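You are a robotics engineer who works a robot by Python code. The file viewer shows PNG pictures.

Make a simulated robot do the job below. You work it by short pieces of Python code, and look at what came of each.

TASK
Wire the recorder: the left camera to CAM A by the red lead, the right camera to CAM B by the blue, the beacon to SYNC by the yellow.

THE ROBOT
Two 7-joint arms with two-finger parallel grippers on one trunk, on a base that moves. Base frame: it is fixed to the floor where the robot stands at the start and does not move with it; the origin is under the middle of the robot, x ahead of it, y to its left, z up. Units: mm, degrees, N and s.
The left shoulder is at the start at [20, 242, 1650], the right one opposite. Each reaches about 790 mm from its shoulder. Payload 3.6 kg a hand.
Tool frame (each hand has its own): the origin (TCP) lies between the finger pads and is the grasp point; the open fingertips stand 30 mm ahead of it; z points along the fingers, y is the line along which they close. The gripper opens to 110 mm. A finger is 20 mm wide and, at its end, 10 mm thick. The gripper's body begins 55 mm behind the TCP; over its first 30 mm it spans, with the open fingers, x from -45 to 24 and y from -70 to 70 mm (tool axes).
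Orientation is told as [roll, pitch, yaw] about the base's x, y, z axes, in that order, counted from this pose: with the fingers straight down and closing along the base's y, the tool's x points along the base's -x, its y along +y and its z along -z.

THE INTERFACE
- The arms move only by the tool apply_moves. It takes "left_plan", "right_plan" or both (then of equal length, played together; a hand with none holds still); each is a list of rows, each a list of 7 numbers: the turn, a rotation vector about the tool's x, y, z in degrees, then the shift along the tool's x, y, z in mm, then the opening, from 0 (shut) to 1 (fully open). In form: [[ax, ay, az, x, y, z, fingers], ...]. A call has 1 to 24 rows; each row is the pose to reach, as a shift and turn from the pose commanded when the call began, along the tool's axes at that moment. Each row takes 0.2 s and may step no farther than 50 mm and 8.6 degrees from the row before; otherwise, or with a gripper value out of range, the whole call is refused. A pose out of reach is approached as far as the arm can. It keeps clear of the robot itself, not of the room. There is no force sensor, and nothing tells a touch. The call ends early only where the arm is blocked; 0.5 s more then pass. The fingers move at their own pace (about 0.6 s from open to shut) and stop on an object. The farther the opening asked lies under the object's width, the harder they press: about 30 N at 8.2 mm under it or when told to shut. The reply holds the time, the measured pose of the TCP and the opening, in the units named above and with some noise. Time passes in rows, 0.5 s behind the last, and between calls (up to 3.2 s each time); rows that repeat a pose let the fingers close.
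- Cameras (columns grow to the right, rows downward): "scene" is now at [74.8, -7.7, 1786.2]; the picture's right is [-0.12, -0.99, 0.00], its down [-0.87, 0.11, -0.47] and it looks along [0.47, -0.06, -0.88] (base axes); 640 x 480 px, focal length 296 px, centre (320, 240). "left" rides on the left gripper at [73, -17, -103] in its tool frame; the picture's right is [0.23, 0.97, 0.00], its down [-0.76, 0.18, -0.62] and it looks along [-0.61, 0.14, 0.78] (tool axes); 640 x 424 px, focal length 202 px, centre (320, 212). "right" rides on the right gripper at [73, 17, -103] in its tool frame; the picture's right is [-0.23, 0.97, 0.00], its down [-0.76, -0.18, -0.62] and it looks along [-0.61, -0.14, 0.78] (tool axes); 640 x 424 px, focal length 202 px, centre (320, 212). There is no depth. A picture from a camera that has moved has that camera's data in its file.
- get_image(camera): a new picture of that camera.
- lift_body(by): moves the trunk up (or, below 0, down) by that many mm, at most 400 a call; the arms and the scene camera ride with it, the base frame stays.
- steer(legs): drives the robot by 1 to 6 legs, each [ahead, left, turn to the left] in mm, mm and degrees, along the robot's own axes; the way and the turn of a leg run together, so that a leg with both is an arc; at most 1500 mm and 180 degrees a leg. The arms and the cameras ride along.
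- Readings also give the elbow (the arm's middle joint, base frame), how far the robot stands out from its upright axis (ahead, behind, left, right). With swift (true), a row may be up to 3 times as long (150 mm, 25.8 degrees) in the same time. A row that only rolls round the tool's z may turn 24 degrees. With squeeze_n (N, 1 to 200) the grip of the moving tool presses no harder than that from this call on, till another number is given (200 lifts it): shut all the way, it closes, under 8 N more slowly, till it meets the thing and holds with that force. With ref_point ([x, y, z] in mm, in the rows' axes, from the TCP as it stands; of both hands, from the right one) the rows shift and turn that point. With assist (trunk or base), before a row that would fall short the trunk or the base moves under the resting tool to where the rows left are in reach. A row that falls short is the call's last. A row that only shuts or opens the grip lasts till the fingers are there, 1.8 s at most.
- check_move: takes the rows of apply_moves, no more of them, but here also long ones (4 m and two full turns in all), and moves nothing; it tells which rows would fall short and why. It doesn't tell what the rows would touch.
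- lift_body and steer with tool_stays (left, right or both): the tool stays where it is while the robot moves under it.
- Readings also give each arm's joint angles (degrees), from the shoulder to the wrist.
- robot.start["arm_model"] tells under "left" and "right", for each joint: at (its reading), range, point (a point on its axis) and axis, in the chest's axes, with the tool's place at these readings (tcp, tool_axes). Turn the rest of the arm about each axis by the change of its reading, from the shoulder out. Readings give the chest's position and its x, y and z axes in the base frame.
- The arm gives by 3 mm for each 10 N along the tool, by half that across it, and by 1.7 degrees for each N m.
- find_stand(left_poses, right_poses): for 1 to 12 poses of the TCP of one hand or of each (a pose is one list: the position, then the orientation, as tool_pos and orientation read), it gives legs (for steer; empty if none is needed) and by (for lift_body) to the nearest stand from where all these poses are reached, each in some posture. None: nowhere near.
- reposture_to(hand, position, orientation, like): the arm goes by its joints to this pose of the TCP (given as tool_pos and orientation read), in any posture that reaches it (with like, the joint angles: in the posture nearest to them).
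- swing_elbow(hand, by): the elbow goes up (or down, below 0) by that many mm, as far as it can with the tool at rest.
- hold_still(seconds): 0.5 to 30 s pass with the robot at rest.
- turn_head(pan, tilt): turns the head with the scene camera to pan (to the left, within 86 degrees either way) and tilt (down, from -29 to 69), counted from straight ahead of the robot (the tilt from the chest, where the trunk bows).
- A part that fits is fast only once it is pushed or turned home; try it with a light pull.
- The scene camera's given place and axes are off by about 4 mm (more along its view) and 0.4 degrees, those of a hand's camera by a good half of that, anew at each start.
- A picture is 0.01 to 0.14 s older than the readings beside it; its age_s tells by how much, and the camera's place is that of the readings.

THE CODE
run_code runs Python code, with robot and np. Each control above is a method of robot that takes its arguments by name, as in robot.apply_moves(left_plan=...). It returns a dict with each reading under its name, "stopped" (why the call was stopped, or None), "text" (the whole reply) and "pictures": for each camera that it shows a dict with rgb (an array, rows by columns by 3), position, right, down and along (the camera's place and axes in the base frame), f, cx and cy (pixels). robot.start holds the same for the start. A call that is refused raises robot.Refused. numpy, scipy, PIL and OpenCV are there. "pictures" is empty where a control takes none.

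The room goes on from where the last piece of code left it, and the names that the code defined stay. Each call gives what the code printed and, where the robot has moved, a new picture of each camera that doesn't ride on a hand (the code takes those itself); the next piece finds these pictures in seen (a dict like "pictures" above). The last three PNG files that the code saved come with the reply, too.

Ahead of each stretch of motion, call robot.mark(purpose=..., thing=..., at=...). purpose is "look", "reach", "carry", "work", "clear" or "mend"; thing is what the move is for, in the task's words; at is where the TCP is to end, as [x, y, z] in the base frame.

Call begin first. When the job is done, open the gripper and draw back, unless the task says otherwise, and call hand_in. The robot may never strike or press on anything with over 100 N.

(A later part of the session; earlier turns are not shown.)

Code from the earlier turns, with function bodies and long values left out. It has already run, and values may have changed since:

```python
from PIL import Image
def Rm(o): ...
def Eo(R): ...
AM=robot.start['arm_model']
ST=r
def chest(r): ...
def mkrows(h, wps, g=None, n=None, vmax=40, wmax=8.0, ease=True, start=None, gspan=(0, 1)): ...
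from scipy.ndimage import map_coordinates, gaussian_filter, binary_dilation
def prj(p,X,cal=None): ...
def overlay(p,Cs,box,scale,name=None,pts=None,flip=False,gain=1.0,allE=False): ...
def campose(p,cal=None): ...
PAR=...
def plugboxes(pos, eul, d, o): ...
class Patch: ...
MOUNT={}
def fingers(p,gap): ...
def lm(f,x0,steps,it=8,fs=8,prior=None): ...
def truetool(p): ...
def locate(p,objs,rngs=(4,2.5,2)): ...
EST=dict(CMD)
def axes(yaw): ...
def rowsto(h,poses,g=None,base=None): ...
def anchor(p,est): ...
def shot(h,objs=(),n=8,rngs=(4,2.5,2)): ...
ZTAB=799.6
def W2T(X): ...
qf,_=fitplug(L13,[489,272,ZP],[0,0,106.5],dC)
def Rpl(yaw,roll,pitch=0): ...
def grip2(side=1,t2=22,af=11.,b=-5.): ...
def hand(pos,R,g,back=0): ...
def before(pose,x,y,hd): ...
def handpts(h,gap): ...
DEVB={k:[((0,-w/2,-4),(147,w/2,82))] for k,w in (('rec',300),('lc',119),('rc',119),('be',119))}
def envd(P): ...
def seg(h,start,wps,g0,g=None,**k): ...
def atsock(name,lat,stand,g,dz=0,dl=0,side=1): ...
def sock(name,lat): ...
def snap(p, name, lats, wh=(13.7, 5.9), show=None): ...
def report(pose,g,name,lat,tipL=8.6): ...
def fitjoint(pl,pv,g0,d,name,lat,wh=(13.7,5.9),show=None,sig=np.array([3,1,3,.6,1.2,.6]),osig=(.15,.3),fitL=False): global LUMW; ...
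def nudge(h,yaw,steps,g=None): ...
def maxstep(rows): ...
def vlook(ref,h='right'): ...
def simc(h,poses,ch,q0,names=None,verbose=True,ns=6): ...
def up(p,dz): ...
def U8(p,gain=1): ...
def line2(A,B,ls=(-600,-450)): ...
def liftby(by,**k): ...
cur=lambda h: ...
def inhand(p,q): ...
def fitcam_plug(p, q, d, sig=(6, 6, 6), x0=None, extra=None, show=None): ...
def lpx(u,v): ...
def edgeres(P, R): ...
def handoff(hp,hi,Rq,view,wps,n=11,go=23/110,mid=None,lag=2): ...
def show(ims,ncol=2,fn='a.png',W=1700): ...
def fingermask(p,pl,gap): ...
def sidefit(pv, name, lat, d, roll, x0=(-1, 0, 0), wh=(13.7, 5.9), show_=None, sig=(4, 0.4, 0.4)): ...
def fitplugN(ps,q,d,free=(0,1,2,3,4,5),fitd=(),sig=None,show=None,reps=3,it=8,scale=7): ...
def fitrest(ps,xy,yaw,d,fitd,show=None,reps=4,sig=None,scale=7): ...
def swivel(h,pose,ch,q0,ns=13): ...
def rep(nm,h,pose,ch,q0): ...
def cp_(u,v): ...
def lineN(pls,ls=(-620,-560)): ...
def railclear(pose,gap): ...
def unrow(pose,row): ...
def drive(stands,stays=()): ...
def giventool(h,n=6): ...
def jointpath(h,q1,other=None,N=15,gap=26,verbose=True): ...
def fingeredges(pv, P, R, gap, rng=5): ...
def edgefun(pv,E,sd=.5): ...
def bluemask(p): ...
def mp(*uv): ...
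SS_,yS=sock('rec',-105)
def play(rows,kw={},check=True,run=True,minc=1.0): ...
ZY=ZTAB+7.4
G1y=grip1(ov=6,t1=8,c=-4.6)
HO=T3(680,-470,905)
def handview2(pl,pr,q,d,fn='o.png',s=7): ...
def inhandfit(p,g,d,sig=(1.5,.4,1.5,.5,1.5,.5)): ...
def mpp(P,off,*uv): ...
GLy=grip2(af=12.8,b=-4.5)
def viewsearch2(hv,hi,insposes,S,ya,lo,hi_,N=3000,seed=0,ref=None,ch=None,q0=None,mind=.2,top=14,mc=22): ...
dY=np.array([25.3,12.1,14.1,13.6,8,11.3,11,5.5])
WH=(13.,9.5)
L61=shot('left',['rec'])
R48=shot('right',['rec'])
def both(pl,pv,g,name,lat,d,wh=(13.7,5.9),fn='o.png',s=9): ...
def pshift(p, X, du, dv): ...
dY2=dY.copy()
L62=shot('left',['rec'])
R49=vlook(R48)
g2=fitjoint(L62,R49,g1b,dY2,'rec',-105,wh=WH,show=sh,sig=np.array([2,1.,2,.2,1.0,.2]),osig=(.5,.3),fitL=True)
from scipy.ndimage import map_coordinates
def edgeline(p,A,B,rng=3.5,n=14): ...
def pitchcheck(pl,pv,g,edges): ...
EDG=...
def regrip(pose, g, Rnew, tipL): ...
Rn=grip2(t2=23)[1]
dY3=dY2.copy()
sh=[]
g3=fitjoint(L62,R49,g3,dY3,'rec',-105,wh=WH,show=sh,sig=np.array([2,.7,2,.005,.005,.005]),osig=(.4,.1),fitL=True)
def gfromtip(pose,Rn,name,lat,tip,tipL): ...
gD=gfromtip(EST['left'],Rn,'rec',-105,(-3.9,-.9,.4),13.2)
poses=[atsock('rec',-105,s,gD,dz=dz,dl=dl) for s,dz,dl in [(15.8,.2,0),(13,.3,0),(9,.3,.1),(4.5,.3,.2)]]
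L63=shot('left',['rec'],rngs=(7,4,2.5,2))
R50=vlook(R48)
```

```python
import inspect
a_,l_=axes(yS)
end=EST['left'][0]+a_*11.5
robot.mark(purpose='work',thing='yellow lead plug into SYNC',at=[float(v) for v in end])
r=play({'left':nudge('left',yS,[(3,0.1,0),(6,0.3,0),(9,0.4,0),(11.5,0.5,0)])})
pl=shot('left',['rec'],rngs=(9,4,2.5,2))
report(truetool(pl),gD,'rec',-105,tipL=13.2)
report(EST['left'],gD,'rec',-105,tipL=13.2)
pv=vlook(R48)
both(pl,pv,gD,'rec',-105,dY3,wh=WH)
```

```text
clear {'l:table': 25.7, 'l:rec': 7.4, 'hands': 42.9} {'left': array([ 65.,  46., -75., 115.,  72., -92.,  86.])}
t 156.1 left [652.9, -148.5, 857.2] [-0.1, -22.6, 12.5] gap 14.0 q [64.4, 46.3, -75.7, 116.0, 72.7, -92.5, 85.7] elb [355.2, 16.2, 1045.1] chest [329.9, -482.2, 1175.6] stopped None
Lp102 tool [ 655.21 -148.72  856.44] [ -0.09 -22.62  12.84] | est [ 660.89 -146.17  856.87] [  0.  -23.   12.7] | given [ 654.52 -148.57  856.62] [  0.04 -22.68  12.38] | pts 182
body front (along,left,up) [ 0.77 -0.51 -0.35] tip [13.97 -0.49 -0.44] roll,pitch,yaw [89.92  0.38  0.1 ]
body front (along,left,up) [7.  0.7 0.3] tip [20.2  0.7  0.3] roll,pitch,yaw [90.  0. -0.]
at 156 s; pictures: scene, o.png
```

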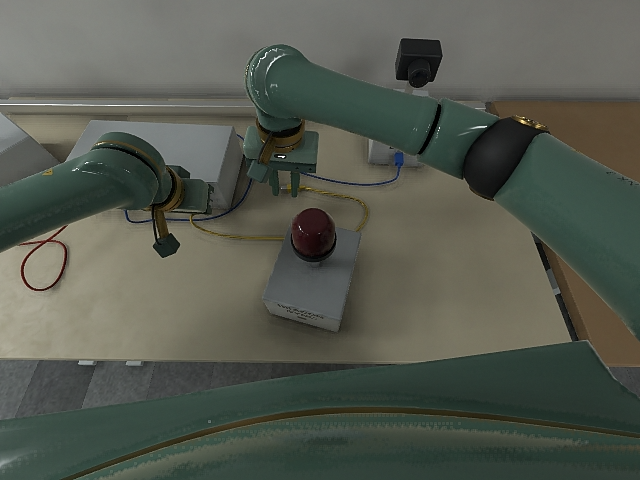

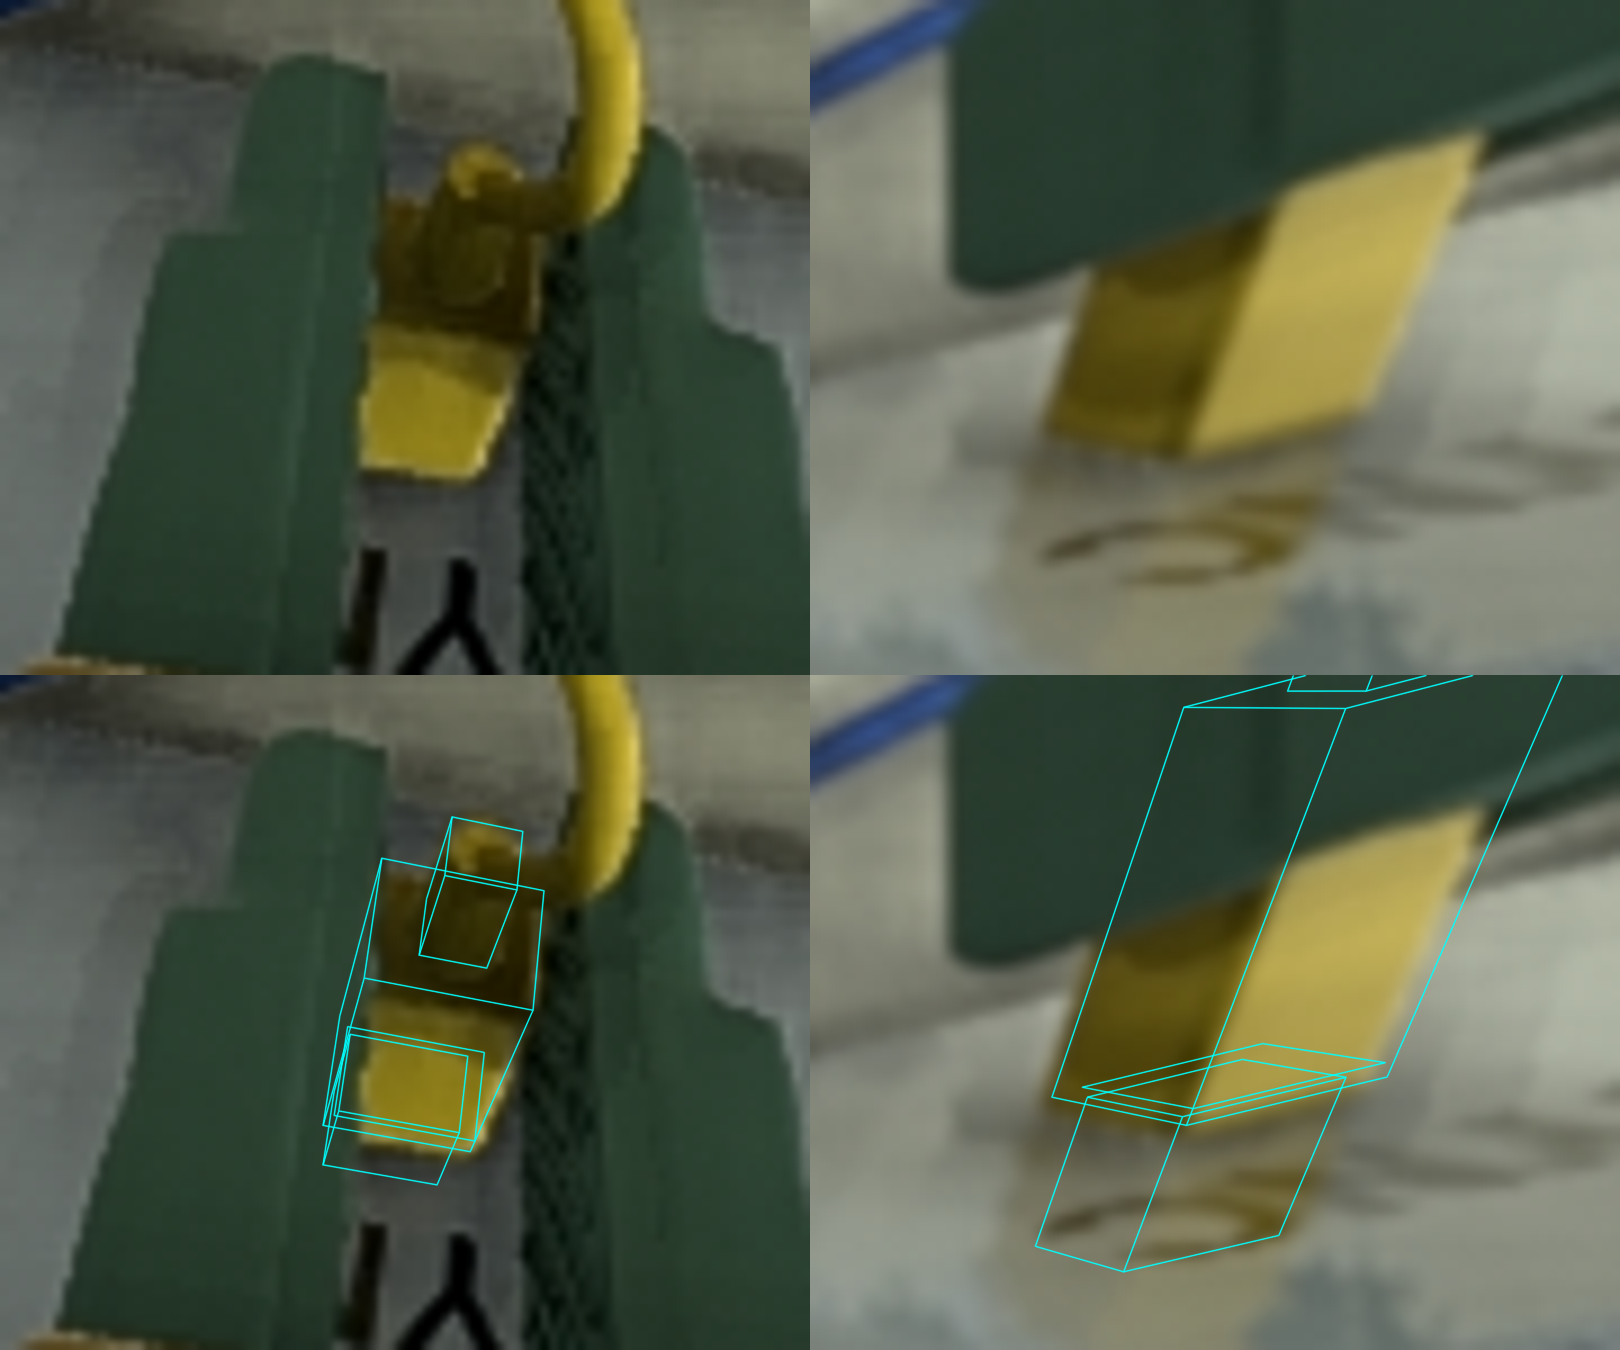

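```python
end=EST['left'][0]-a_*9.0
robot.mark(purpose='work',thing='yellow lead plug in SYNC, light pull',at=[float(v) for v in end])
r=play({'left':nudge('left',yS,[(-4.5,-0.5,0),(-9.0,-1.0,0)])})
pl=shot('left',['rec'],rngs=(9,4,2.5,2))
report(truetool(pl),gD,'rec',-105,tipL=13.2)
report(EST['left'],gD,'rec',-105,tipL=13.2)
pv=vlook(R48)
both(pl,pv,gD,'rec',-105,dY3,wh=WH)
```

```text
clear {'l:table': 25.7, 'l:rec': 11.9, 'hands': 42.9} {'left': array([ 64.,  46., -76., 116.,  72., -93.,  86.])}
t 156.9 left [652.8, -148.7, 856.9] [0.1, -23.1, 12.6] gap 14.0 q [64.0, 46.9, -75.6, 117.1, 71.7, -92.6, 86.6] elb [355.5, 15.9, 1046.3] chest [333.8, -480.7, 1174.7] stopped None
Lp103 tool [ 653.68 -148.64  856.81] [ -0.12 -23.04  12.66] | est [ 652.33 -149.12  856.87] [  0.  -23.   12.7] | given [ 655.37 -147.98  855.29] [  0.1  -23.08  12.49] | pts 181
body front (along,left,up) [-0.56 -0.22  0.27] tip [12.64 -0.24  0.28] roll,pitch,yaw [89.89 -0.04 -0.09]
body front (along,left,up) [-2.  -0.3  0.3] tip [11.2 -0.3  0.3] roll,pitch,yaw [90.  0. -0.]
at 157 s; pictures: scene, o.png
```

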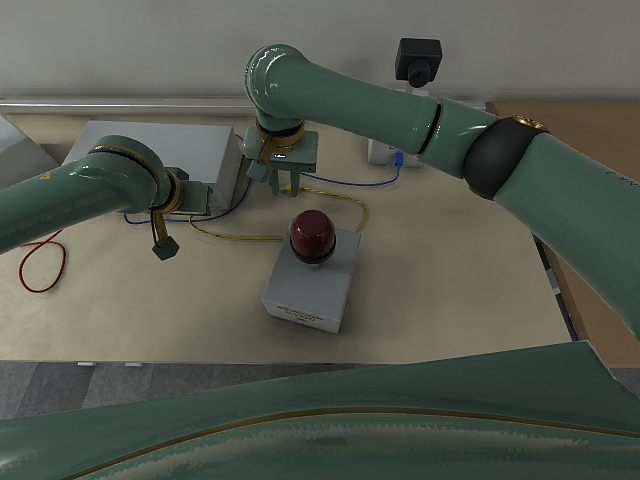

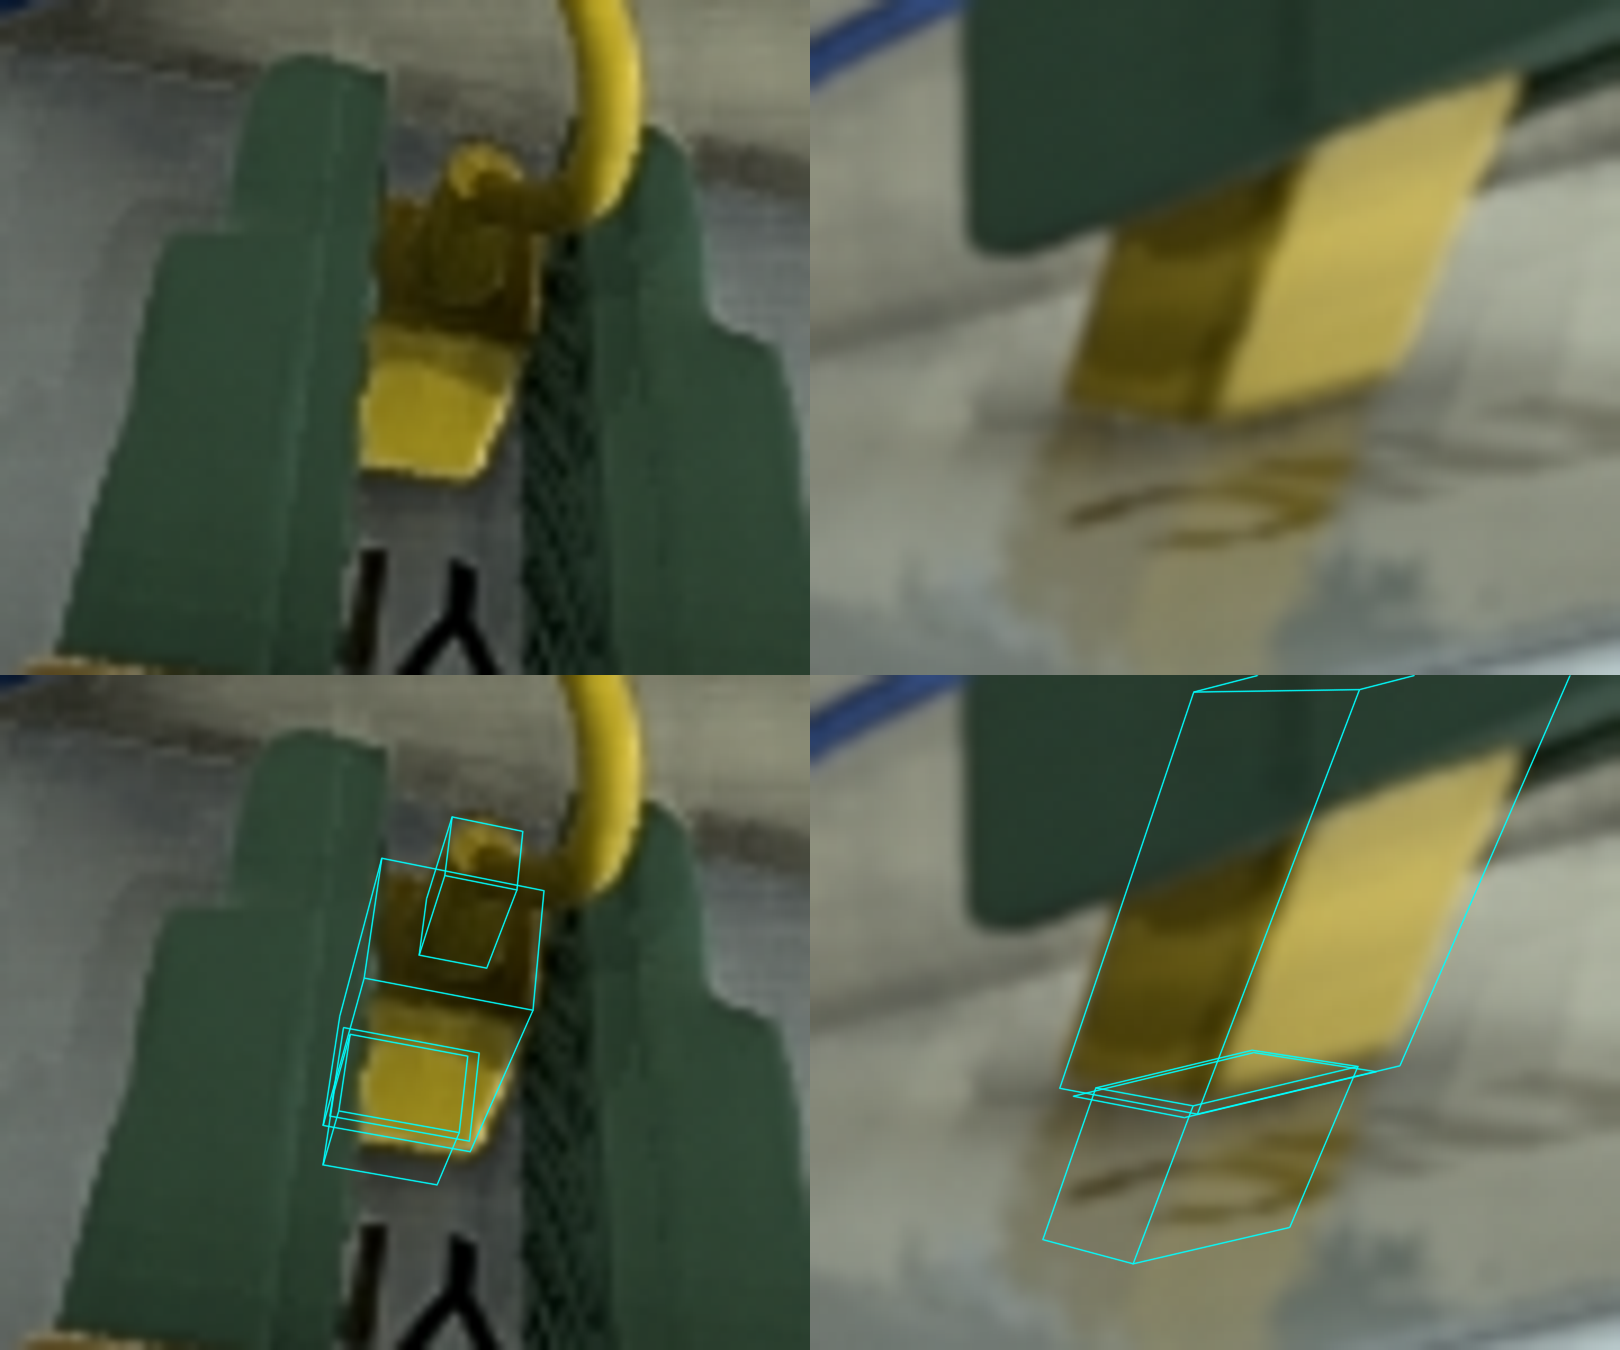

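```python
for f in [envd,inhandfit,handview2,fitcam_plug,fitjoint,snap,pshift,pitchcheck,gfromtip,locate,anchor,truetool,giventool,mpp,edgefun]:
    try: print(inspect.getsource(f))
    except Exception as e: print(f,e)
show([U8(pv['rgb'])],1,'a.png')
```

```text
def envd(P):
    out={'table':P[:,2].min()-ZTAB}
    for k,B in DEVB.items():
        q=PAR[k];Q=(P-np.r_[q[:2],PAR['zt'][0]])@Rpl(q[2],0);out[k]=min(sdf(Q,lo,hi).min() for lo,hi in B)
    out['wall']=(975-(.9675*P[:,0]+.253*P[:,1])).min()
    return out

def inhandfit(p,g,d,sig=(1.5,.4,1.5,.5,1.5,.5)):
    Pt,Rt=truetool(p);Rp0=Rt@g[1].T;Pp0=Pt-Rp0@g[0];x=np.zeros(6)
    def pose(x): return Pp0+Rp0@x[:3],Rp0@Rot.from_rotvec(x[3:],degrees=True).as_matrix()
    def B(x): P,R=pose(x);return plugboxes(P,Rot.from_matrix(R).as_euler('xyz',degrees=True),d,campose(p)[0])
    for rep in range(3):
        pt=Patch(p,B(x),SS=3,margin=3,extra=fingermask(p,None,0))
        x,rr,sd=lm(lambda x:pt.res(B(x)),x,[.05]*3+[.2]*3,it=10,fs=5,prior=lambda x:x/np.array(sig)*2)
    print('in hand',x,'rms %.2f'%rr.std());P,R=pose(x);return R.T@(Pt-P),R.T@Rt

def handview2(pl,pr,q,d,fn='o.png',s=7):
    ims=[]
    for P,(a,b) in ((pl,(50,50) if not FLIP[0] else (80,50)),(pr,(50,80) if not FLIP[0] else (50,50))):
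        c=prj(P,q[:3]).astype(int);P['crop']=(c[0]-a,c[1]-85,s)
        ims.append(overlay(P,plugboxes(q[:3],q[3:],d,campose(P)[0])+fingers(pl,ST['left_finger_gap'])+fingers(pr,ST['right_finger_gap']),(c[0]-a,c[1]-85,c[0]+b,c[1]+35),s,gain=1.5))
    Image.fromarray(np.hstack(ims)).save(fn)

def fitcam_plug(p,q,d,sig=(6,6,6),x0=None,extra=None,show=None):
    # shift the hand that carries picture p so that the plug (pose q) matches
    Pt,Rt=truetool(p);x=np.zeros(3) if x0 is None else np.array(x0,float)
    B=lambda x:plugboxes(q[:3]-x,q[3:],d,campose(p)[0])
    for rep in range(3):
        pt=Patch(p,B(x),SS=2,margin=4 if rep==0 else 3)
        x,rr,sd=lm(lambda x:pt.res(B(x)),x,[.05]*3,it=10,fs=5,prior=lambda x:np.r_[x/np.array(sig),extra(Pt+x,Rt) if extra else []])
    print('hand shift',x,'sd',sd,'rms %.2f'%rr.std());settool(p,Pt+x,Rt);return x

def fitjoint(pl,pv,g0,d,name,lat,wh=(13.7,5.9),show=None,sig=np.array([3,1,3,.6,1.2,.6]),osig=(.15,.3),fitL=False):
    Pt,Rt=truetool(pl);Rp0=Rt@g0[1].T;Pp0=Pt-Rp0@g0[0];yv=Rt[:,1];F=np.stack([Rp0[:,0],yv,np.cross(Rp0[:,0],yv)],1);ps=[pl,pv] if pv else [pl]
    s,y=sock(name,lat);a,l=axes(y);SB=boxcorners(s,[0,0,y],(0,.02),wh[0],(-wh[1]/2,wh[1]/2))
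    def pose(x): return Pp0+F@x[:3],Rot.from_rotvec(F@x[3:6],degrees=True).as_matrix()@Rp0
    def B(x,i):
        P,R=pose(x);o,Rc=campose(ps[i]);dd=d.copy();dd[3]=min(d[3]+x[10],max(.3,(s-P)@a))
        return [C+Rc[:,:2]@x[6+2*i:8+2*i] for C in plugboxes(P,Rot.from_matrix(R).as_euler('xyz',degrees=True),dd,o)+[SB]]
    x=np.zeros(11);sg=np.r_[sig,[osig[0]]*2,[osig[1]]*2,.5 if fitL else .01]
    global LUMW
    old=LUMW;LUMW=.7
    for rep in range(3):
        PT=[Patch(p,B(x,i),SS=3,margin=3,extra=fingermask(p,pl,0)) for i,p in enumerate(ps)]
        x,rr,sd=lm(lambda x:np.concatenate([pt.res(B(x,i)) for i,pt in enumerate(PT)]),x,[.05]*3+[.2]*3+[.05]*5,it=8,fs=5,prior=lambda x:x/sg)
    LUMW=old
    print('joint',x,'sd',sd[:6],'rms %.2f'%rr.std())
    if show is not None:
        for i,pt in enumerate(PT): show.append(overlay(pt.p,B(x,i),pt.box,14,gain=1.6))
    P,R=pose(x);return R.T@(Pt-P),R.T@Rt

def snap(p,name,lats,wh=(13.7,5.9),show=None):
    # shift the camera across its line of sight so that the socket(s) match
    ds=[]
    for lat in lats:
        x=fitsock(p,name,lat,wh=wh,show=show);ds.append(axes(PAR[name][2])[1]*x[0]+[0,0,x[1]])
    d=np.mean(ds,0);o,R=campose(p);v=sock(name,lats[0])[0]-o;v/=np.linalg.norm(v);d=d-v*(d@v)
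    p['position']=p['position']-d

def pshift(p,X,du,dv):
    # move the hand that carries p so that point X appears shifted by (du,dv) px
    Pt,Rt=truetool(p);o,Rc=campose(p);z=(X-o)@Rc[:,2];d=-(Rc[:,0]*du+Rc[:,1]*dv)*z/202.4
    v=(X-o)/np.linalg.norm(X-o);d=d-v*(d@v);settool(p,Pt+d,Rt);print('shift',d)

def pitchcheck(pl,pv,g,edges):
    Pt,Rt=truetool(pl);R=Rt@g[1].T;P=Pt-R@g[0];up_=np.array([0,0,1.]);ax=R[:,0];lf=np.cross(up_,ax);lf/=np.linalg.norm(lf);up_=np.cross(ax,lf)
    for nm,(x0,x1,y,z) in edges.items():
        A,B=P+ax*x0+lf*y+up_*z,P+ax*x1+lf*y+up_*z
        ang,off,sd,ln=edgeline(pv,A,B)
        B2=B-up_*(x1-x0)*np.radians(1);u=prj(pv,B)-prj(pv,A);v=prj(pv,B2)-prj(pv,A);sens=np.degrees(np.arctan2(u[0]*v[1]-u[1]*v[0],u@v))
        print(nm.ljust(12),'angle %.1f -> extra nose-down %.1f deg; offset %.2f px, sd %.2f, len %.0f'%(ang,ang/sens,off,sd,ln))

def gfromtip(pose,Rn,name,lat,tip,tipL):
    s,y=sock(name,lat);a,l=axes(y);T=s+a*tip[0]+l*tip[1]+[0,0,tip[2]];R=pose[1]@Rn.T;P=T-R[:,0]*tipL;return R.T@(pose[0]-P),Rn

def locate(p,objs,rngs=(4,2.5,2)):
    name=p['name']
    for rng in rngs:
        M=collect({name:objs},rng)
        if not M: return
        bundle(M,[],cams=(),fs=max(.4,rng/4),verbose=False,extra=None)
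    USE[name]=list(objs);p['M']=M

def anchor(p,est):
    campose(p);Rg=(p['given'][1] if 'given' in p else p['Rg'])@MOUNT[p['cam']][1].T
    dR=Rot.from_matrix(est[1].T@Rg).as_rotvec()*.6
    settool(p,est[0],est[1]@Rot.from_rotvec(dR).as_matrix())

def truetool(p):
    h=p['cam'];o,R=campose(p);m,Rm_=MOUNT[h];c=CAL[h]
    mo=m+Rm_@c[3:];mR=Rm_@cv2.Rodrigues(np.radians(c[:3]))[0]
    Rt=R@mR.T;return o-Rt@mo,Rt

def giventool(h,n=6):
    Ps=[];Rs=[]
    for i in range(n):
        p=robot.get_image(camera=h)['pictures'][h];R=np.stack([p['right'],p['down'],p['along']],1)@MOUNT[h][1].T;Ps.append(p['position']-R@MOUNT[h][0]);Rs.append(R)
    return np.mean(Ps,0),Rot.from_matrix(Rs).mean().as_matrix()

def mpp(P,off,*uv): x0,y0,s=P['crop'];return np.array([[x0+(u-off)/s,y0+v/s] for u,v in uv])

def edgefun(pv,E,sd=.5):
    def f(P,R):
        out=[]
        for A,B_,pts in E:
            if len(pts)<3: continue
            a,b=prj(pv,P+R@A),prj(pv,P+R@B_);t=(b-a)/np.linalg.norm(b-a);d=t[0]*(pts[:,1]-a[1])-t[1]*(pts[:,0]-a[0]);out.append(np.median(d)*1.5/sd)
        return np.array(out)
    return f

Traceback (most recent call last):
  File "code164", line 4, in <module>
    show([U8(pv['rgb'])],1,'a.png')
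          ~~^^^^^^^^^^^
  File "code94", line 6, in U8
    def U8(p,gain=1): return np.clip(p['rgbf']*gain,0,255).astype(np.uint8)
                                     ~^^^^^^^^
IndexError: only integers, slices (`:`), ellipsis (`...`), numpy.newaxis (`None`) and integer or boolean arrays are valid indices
at 157 s; pictures: none, as the robot has not moved
```

```python
ps=shot('scene',['be','rec'],rngs=(6,4,2.5))
Image.fromarray(U8(pv,1.3)).resize((1600,1060),Image.LANCZOS).save('a.png')
Image.fromarray(U8(ps,1.3)[100:350,150:450]).resize((1500,1250),Image.LANCZOS).save('b.png')
print(DEVB)
print(W2T(EST['left'][0]),W2T(EST['right'][0]),Eo(EST['right'][1]))
```

```text
{'rec': [((0, -150.0, -4), (147, 150.0, 82))], 'lc': [((0, -59.5, -4), (147, 59.5, 82)), ((64, -9, 82), (84, 9, 160)), ((50, -38, 150), (100, 38, 210)), ((20, -19, 160), (50, 19, 200))], 'rc': [((0, -59.5, -4), (147, 59.5, 82)), ((64, -9, 82), (84, 9, 160)), ((50, -38, 150), (100, 38, 210)), ((20, -19, 160), (50, 19, 200))], 'be': [((0, -59.5, -4), (147, 59.5, 82)), ((64, -9, 82), (84, 9, 160)), ((41, -33, 150), (107, 33, 238))]}
[ 596.52 -303.17] [ 642.37 -466.78] [ 2.92  1.25 12.84]
at 157 s; pictures: a.png, b.png
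```

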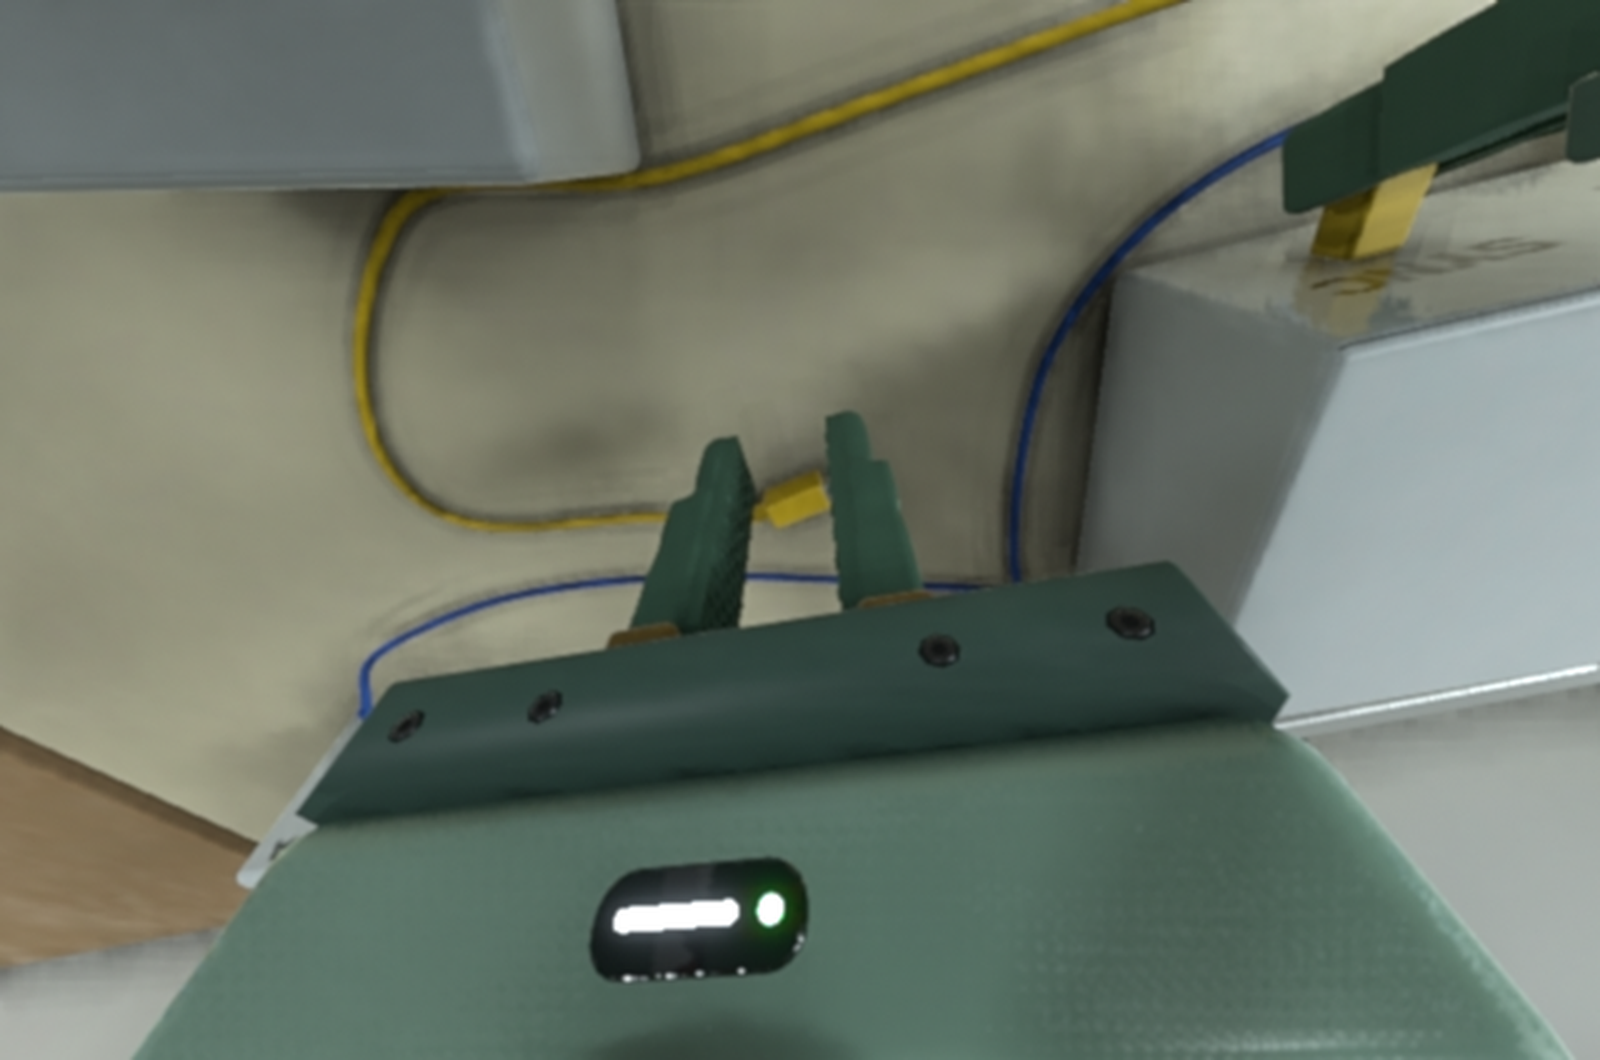

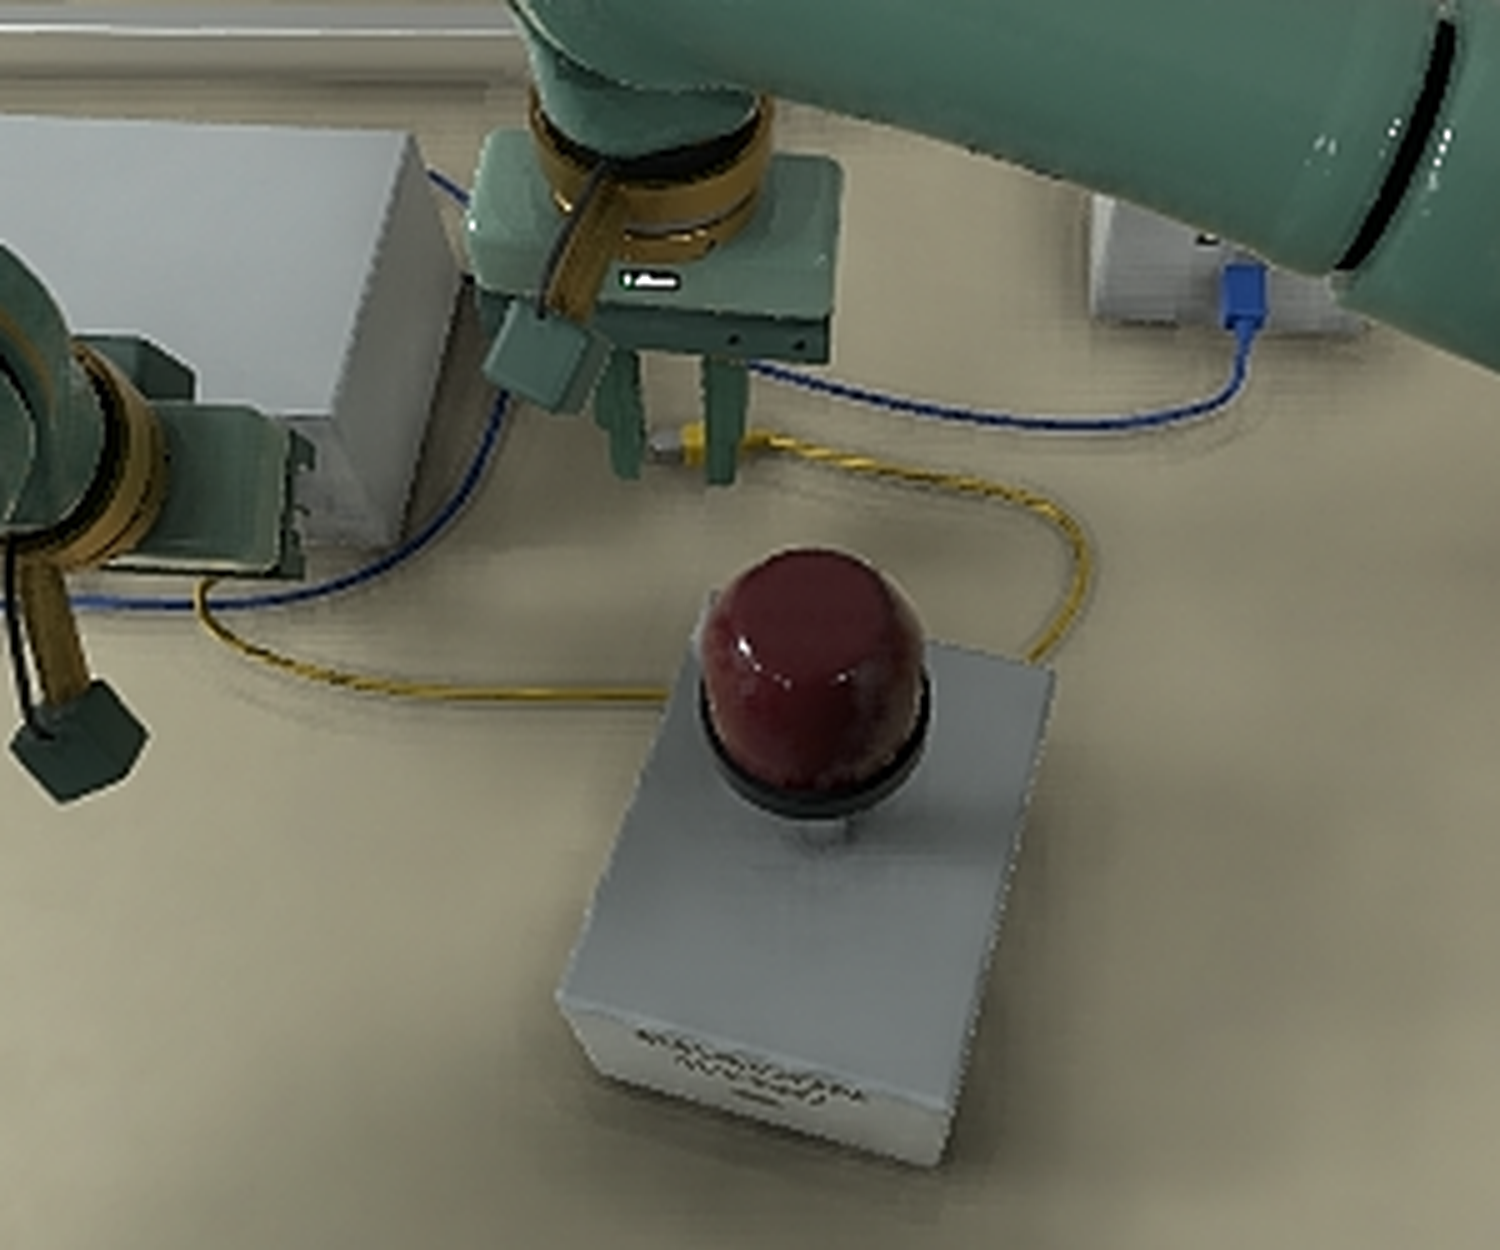

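```python
pr=shot('right',['rec','be'],rngs=(6,4,2.5,2))
q0=np.r_[777.8,-286.5,ZY,0,0,98.7]
c=prj(pr,q0[:3]).astype(int)
ims=[overlay(pr,plugboxes(q0[:3],q0[3:],dY3,campose(pr)[0]),(c[0]-45,c[1]-30,c[0]+35,c[1]+30),10,gain=1.4)]
c=prj(ps,q0[:3]).astype(int)
ims.append(overlay(ps,plugboxes(q0[:3],q0[3:],dY3,campose(ps)[0]),(c[0]-20,c[1]-15,c[0]+20,c[1]+15),20,gain=1.4))
show(ims,2,'o.png')
print(dY,ZTAB,PAR)
print(ST['left_joint angles'],ST['right_joint angles'],AM['right']['range'],AM['left']['range'])
```

```text
Rp105 tool [ 734.74 -299.84  881.22] [ 3.16  1.26 12.72] | est [ 736.57 -296.69  881.95] [ 2.92  1.25 12.84] | given [ 735.92 -299.82  882.12] [ 3.25  1.26 12.61] | pts 171
[25.3 12.1 14.1 13.6  8.  11.3 11.   5.5] 799.6 {'zt': array([803.89]), 'H': array([81.97]), 'small': array([146.91, 118.42]), 'big': array([146.38, 299.59]), 'pdC': array([28.09, 12.64,  9.54]), 'rec': array([665.49, -37.97,  12.7 ]), 'lc': array([585.54, 333.32, -20.97]), 'be': array([ 519.4 , -397.96,    0.36]), 'rc': array([ 907.7 , -493.15,   10.98]), 'r0': array([488.8 , 274.21, 108.38]), 'r1': array([450.43, 262.28, 108.16])}
[64.0, 46.9, -75.6, 117.1, 71.7, -92.6, 86.6] [73.8, 7.4, -72.9, 80.2, 103.6, -116.7, 116.7] [[-66.0, 170.0], [-23.0, 147.0], [-147.0, 147.0], [2.0, 144.0], [-164.0, 164.0], [-164.0, 164.0], [-172.0, 172.0]] [[-66.0, 170.0], [-23.0, 147.0], [-147.0, 147.0], [2.0, 144.0], [-164.0, 164.0], [-164.0, 164.0], [-172.0, 172.0]]
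at 157 s; pictures: o.png
```

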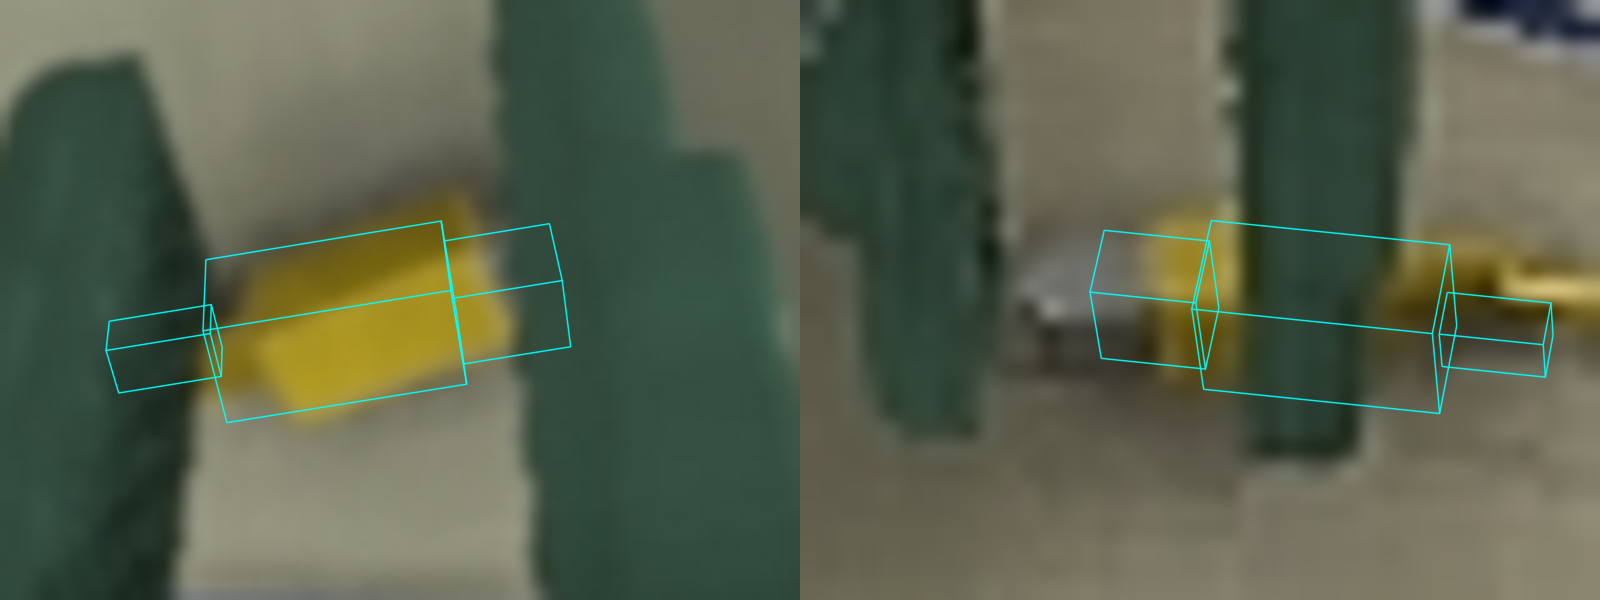

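```python
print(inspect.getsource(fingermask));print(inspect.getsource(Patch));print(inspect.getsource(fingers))
def fitrest2(p,xy,yaw,d,show=None,reps=4,scale=10,mask=True):
    x=np.r_[xy,yaw].astype(float);x00=x.copy();sig=np.r_[5,5,10.]
    B=lambda x:plugboxes(np.r_[x[:2],ZTAB+d[2]/2-.1],[0,0,x[2]],d,campose(p)[0])
    for rep in range(reps):
        pt=Patch(p,B(x),SS=2,margin=5 if rep==0 else 3,extra=fingermask(p,None,0) if mask else None)
        x,rr,sd=lm(lambda x:pt.res(B(x)),x,[.05,.05,.2],it=8,fs=5,prior=lambda x:(x-x00)/sig)
    if show is not None: show.append(overlay(p,B(x),pt.box,scale,gain=1.3))
    print('rest',x,'sd',sd,'rms %.2f'%rr.std());return np.r_[x[:2],ZTAB+d[2]/2-.1,0,0,x[2]]
ims=[]
qf=fitrest2(pr,[775.5,-282.5],112,dY,show=ims,scale=14)
c=prj(ps,qf[:3]).astype(int)
ims.append(overlay(ps,plugboxes(qf[:3],qf[3:],dY,campose(ps)[0]),(c[0]-20,c[1]-15,c[0]+20,c[1]+15),20,gain=1.4))
show(ims,2,'o.png')
```

```text
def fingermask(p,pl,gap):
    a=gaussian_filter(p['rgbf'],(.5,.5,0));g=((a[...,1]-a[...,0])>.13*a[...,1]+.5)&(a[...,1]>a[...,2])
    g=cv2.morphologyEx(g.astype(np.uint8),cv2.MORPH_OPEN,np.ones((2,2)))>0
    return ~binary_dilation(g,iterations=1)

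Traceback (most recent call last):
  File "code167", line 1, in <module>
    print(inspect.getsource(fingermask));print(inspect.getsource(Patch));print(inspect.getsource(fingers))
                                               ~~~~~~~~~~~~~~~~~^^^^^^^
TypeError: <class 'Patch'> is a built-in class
at 157 s; pictures: none, as the robot has not moved
```

```python
def fitrest2(p,xy,yaw,d,show=None,reps=4,scale=10,mask=True):
    x=np.r_[xy,yaw].astype(float);x00=x.copy();sig=np.r_[5,5,10.]
    B=lambda x:plugboxes(np.r_[x[:2],ZTAB+d[2]/2-.1],[0,0,x[2]],d,campose(p)[0])
    for rep in range(reps):
        pt=Patch(p,B(x),SS=2,margin=5 if rep==0 else 3,extra=fingermask(p,None,0) if mask else None)
        x,rr,sd=lm(lambda x:pt.res(B(x)),x,[.05,.05,.2],it=8,fs=5,prior=lambda x:(x-x00)/sig)
    if show is not None: show.append(overlay(p,B(x),pt.box,scale,gain=1.3))
    print('rest',x,'sd',sd,'rms %.2f'%rr.std());return np.r_[x[:2],ZTAB+d[2]/2-.1,0,0,x[2]]
ims=[]
qf=fitrest2(pr,[775.5,-282.5],112,dY,show=ims,scale=14)
c=prj(ps,qf[:3]).astype(int)
ims.append(overlay(ps,plugboxes(qf[:3],qf[3:],dY,campose(ps)[0]),(c[0]-20,c[1]-15,c[0]+20,c[1]+15),20,gain=1.4))
show(ims,2,'o.png')
```

```text
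rest [ 773.02 -282.84  113.72] sd [0.17 0.16 0.67] rms 2.48
at 157 s; pictures: o.png
```

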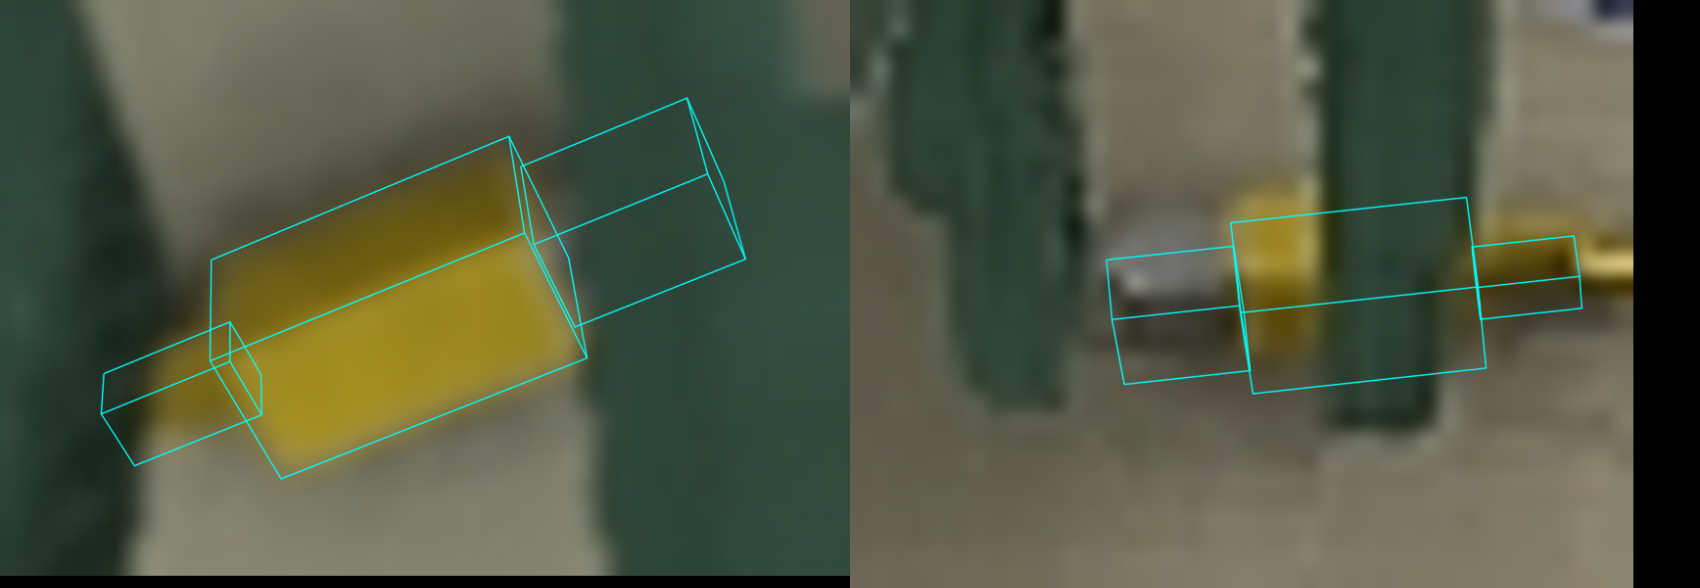

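```python
Rq=Rpl(qf[5],0)
pre=hand([qf[0],qf[1],ZY],Rq,G1y,back=42);pick=hand([qf[0],qf[1],ZY],Rq,G1y)
gR=(np.array([-1.3,0,27.6]),G1y[1])
RH=Rpl(12,45)
ho=hand(HO,RH,gR)
ch=chest(ST)
o=simc('right',[cur('right'),pre,pick,up(pick,50),ho],ch,ST['right_joint angles'],['cur','pre','pick','up','ho'])
for nm,P in (('pre',pre),('pick',pick),('ho',ho)):
    print(nm,P,{k:round(v) for k,v in envd(handpts('right',26)@Rm(P[1]).T+P[0]).items()})
preL=hand(HO,RH,GLy,back=30);gL=hand(HO,RH,GLy)
print(preL,gL)
o2=simc('left',[cur('left'),up(cur('left'),40),preL,gL],ch,ST['left_joint angles'],['cur','up','pre','grip'])
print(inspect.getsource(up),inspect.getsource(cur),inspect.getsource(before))
for k in sorted(globals()):
    v=globals()[k]
    if isinstance(v,tuple) and len(v)==2 and hasattr(v[0],'shape') and hasattr(v[1],'shape') and v[0].shape==(3,) and v[1].shape==(3,) and 500<v[0][0]<900 and -450<v[0][1]<-100: print(k,np.round(W2T(v[0])),round(v[0][2]),np.round(v[1]))
```

```text
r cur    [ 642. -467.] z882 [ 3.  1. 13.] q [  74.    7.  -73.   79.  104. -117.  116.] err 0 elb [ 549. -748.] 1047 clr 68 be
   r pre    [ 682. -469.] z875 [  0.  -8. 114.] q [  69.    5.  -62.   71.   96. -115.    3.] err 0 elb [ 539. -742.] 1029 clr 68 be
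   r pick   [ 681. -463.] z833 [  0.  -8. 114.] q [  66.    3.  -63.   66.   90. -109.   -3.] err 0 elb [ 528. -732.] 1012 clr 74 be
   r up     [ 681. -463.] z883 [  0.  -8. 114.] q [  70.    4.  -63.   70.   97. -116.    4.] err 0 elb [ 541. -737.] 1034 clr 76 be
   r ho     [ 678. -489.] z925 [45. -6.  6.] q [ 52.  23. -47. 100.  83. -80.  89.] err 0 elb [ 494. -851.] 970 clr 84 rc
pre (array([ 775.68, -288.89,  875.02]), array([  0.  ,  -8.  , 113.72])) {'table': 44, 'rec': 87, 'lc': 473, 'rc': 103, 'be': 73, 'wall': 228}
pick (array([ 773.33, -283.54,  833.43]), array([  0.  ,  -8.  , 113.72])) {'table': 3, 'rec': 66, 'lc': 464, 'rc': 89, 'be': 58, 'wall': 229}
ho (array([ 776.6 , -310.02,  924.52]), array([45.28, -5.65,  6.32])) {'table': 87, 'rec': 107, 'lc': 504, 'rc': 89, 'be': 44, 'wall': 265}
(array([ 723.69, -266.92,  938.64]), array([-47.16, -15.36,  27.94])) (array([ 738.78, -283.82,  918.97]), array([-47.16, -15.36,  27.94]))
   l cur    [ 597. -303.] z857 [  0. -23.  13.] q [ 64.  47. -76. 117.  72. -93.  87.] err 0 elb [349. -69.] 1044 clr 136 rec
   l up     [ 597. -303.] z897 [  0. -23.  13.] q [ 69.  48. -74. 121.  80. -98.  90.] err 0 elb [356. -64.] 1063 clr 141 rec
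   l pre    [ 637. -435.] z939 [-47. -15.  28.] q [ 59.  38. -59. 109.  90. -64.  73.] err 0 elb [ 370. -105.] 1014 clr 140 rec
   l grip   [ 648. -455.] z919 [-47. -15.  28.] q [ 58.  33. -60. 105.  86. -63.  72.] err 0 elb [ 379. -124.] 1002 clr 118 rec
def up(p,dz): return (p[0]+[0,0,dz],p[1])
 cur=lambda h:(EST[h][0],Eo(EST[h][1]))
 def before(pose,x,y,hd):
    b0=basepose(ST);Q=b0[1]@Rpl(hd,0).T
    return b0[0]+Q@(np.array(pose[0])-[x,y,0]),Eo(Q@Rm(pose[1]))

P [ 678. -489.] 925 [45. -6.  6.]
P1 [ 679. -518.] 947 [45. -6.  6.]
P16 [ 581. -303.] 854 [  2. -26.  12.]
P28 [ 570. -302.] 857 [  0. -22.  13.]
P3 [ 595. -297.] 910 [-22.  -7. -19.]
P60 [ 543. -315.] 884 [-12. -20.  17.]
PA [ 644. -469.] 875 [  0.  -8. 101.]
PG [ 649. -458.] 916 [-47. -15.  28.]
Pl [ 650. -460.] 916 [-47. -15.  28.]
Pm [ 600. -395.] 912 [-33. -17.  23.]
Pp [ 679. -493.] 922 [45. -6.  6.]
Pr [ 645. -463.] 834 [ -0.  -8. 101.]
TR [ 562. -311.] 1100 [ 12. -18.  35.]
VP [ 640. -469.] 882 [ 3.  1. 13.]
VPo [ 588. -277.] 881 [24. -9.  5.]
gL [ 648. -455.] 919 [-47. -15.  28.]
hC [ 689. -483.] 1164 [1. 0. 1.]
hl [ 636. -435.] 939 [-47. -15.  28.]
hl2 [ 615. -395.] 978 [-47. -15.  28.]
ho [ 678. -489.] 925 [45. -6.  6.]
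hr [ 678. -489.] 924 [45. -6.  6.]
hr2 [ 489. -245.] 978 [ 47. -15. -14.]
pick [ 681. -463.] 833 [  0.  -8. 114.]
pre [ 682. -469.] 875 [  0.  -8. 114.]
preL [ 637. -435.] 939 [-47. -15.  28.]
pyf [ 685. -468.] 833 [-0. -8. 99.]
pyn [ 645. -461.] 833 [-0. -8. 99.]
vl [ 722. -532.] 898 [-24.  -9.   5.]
at 157 s; pictures: none, as the robot has not moved
```

```python
Pl=(EST['left'][0]+a_*2.0,Eo(EST['left'][1]))
go=26/110
rr=mkrows('right',[pre],g=28/110,start=EST['right'],wmax=9.5)
print(len(rr),maxstep(rr))
n=len(rr)
rl=rowsto('left',[Pl],g=go)*2+seg('left',Pl,[up(Pl,30),(Pl[0]+[0,0,55]-a_*4,Pl[1]+[-8,0,3])],go,n=n-2)
play({'left':rl,'right':rr},run=False)
```

```text
13 (np.float64(3.5204500735518547), np.float64(8.8117187862887))
clear {'l:table': 25.7, 'l:rec': 14.4, 'r:table': 44.3, 'r:be': 30.4, 'hands': 40.8} {'left': array([ 68.,  51., -70., 122.,  83., -91.,  85.]), 'right': array([  69.,    5.,  -62.,   71.,   96., -115.,    3.])}
13 every row is in reach
at 157 s; pictures: scene
```

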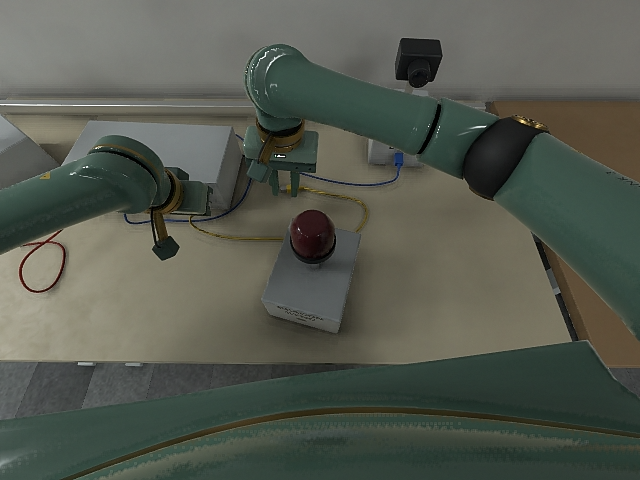

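```python
rr=mkrows('right',[pre],g=28/110,start=EST['right'],n=14)
print(maxstep(rr))
n=len(rr)
rl=rowsto('left',[Pl],g=go)*2+seg('left',Pl,[up(Pl,30),(Pl[0]+[0,0,55]-a_*4,Pl[1]+[-8,0,3])],go,n=n-2)
robot.mark(purpose='reach',thing='far plug of the yellow lead',at=[float(v) for v in pick[0]])
r=play({'left':rl,'right':rr})
pr=shot('right',['rec','be','rc'],rngs=(6,4,2.5,2))
ims=[]
qf=fitrest2(pr,qf[:2],qf[5],dY,show=ims,scale=14)
pl=shot('left',['rec'],rngs=(6,4,2.5,2))
show(ims+[U8(pr,1.3),U8(pl,1.3)],3,'o.png')
```

```text
(np.float64(3.2388140676677546), np.float64(8.107250137632514))
clear {'l:table': 25.7, 'l:rec': 14.4, 'r:table': 44.3, 'r:be': 29.8, 'hands': 40.4} {'left': array([ 68.,  51., -70., 122.,  83., -91.,  85.]), 'right': array([  69.,    5.,  -62.,   71.,   96., -115.,    3.])}
t 160.2 left [650.3, -152.4, 911.1] [-7.9, -22.8, 15.9] gap 25.8 q [67.8, 51.0, -70.5, 121.4, 82.6, -91.3, 85.5] elb [344.4, 30.4, 1071.6] chest [332.9, -481.3, 1175.9] stopped None
t 160.2 right [772.6, -290.1, 876.0] [-0.3, -8.2, 113.3] gap 27.1 q [68.9, 5.3, -62.4, 71.8, 96.0, -115.0, 3.9] elb [700.6, -591.9, 1026.1] chest [332.9, -481.3, 1175.9] stopped None
Rp106 tool [ 774.34 -290.51  876.59] [  0.03  -8.2  113.22] | est [ 775.68 -288.89  875.02] [  0.    -8.   113.72] | given [ 774.28 -290.85  875.38] [ -0.18  -8.17 113.34] | pts 119
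rest [ 776.48 -282.39  112.46] sd [0.07 0.08 0.22] rms 4.58
Lp107 tool [ 650.33 -151.01  912.44] [ -8.04 -22.88  15.81] | est [ 650.38 -149.56  911.87] [ -8.  -23.   15.7] | given [ 652.19 -150.87  912.53] [ -7.87 -22.83  15.72] | pts 209
at 160 s; pictures: scene, o.png
```

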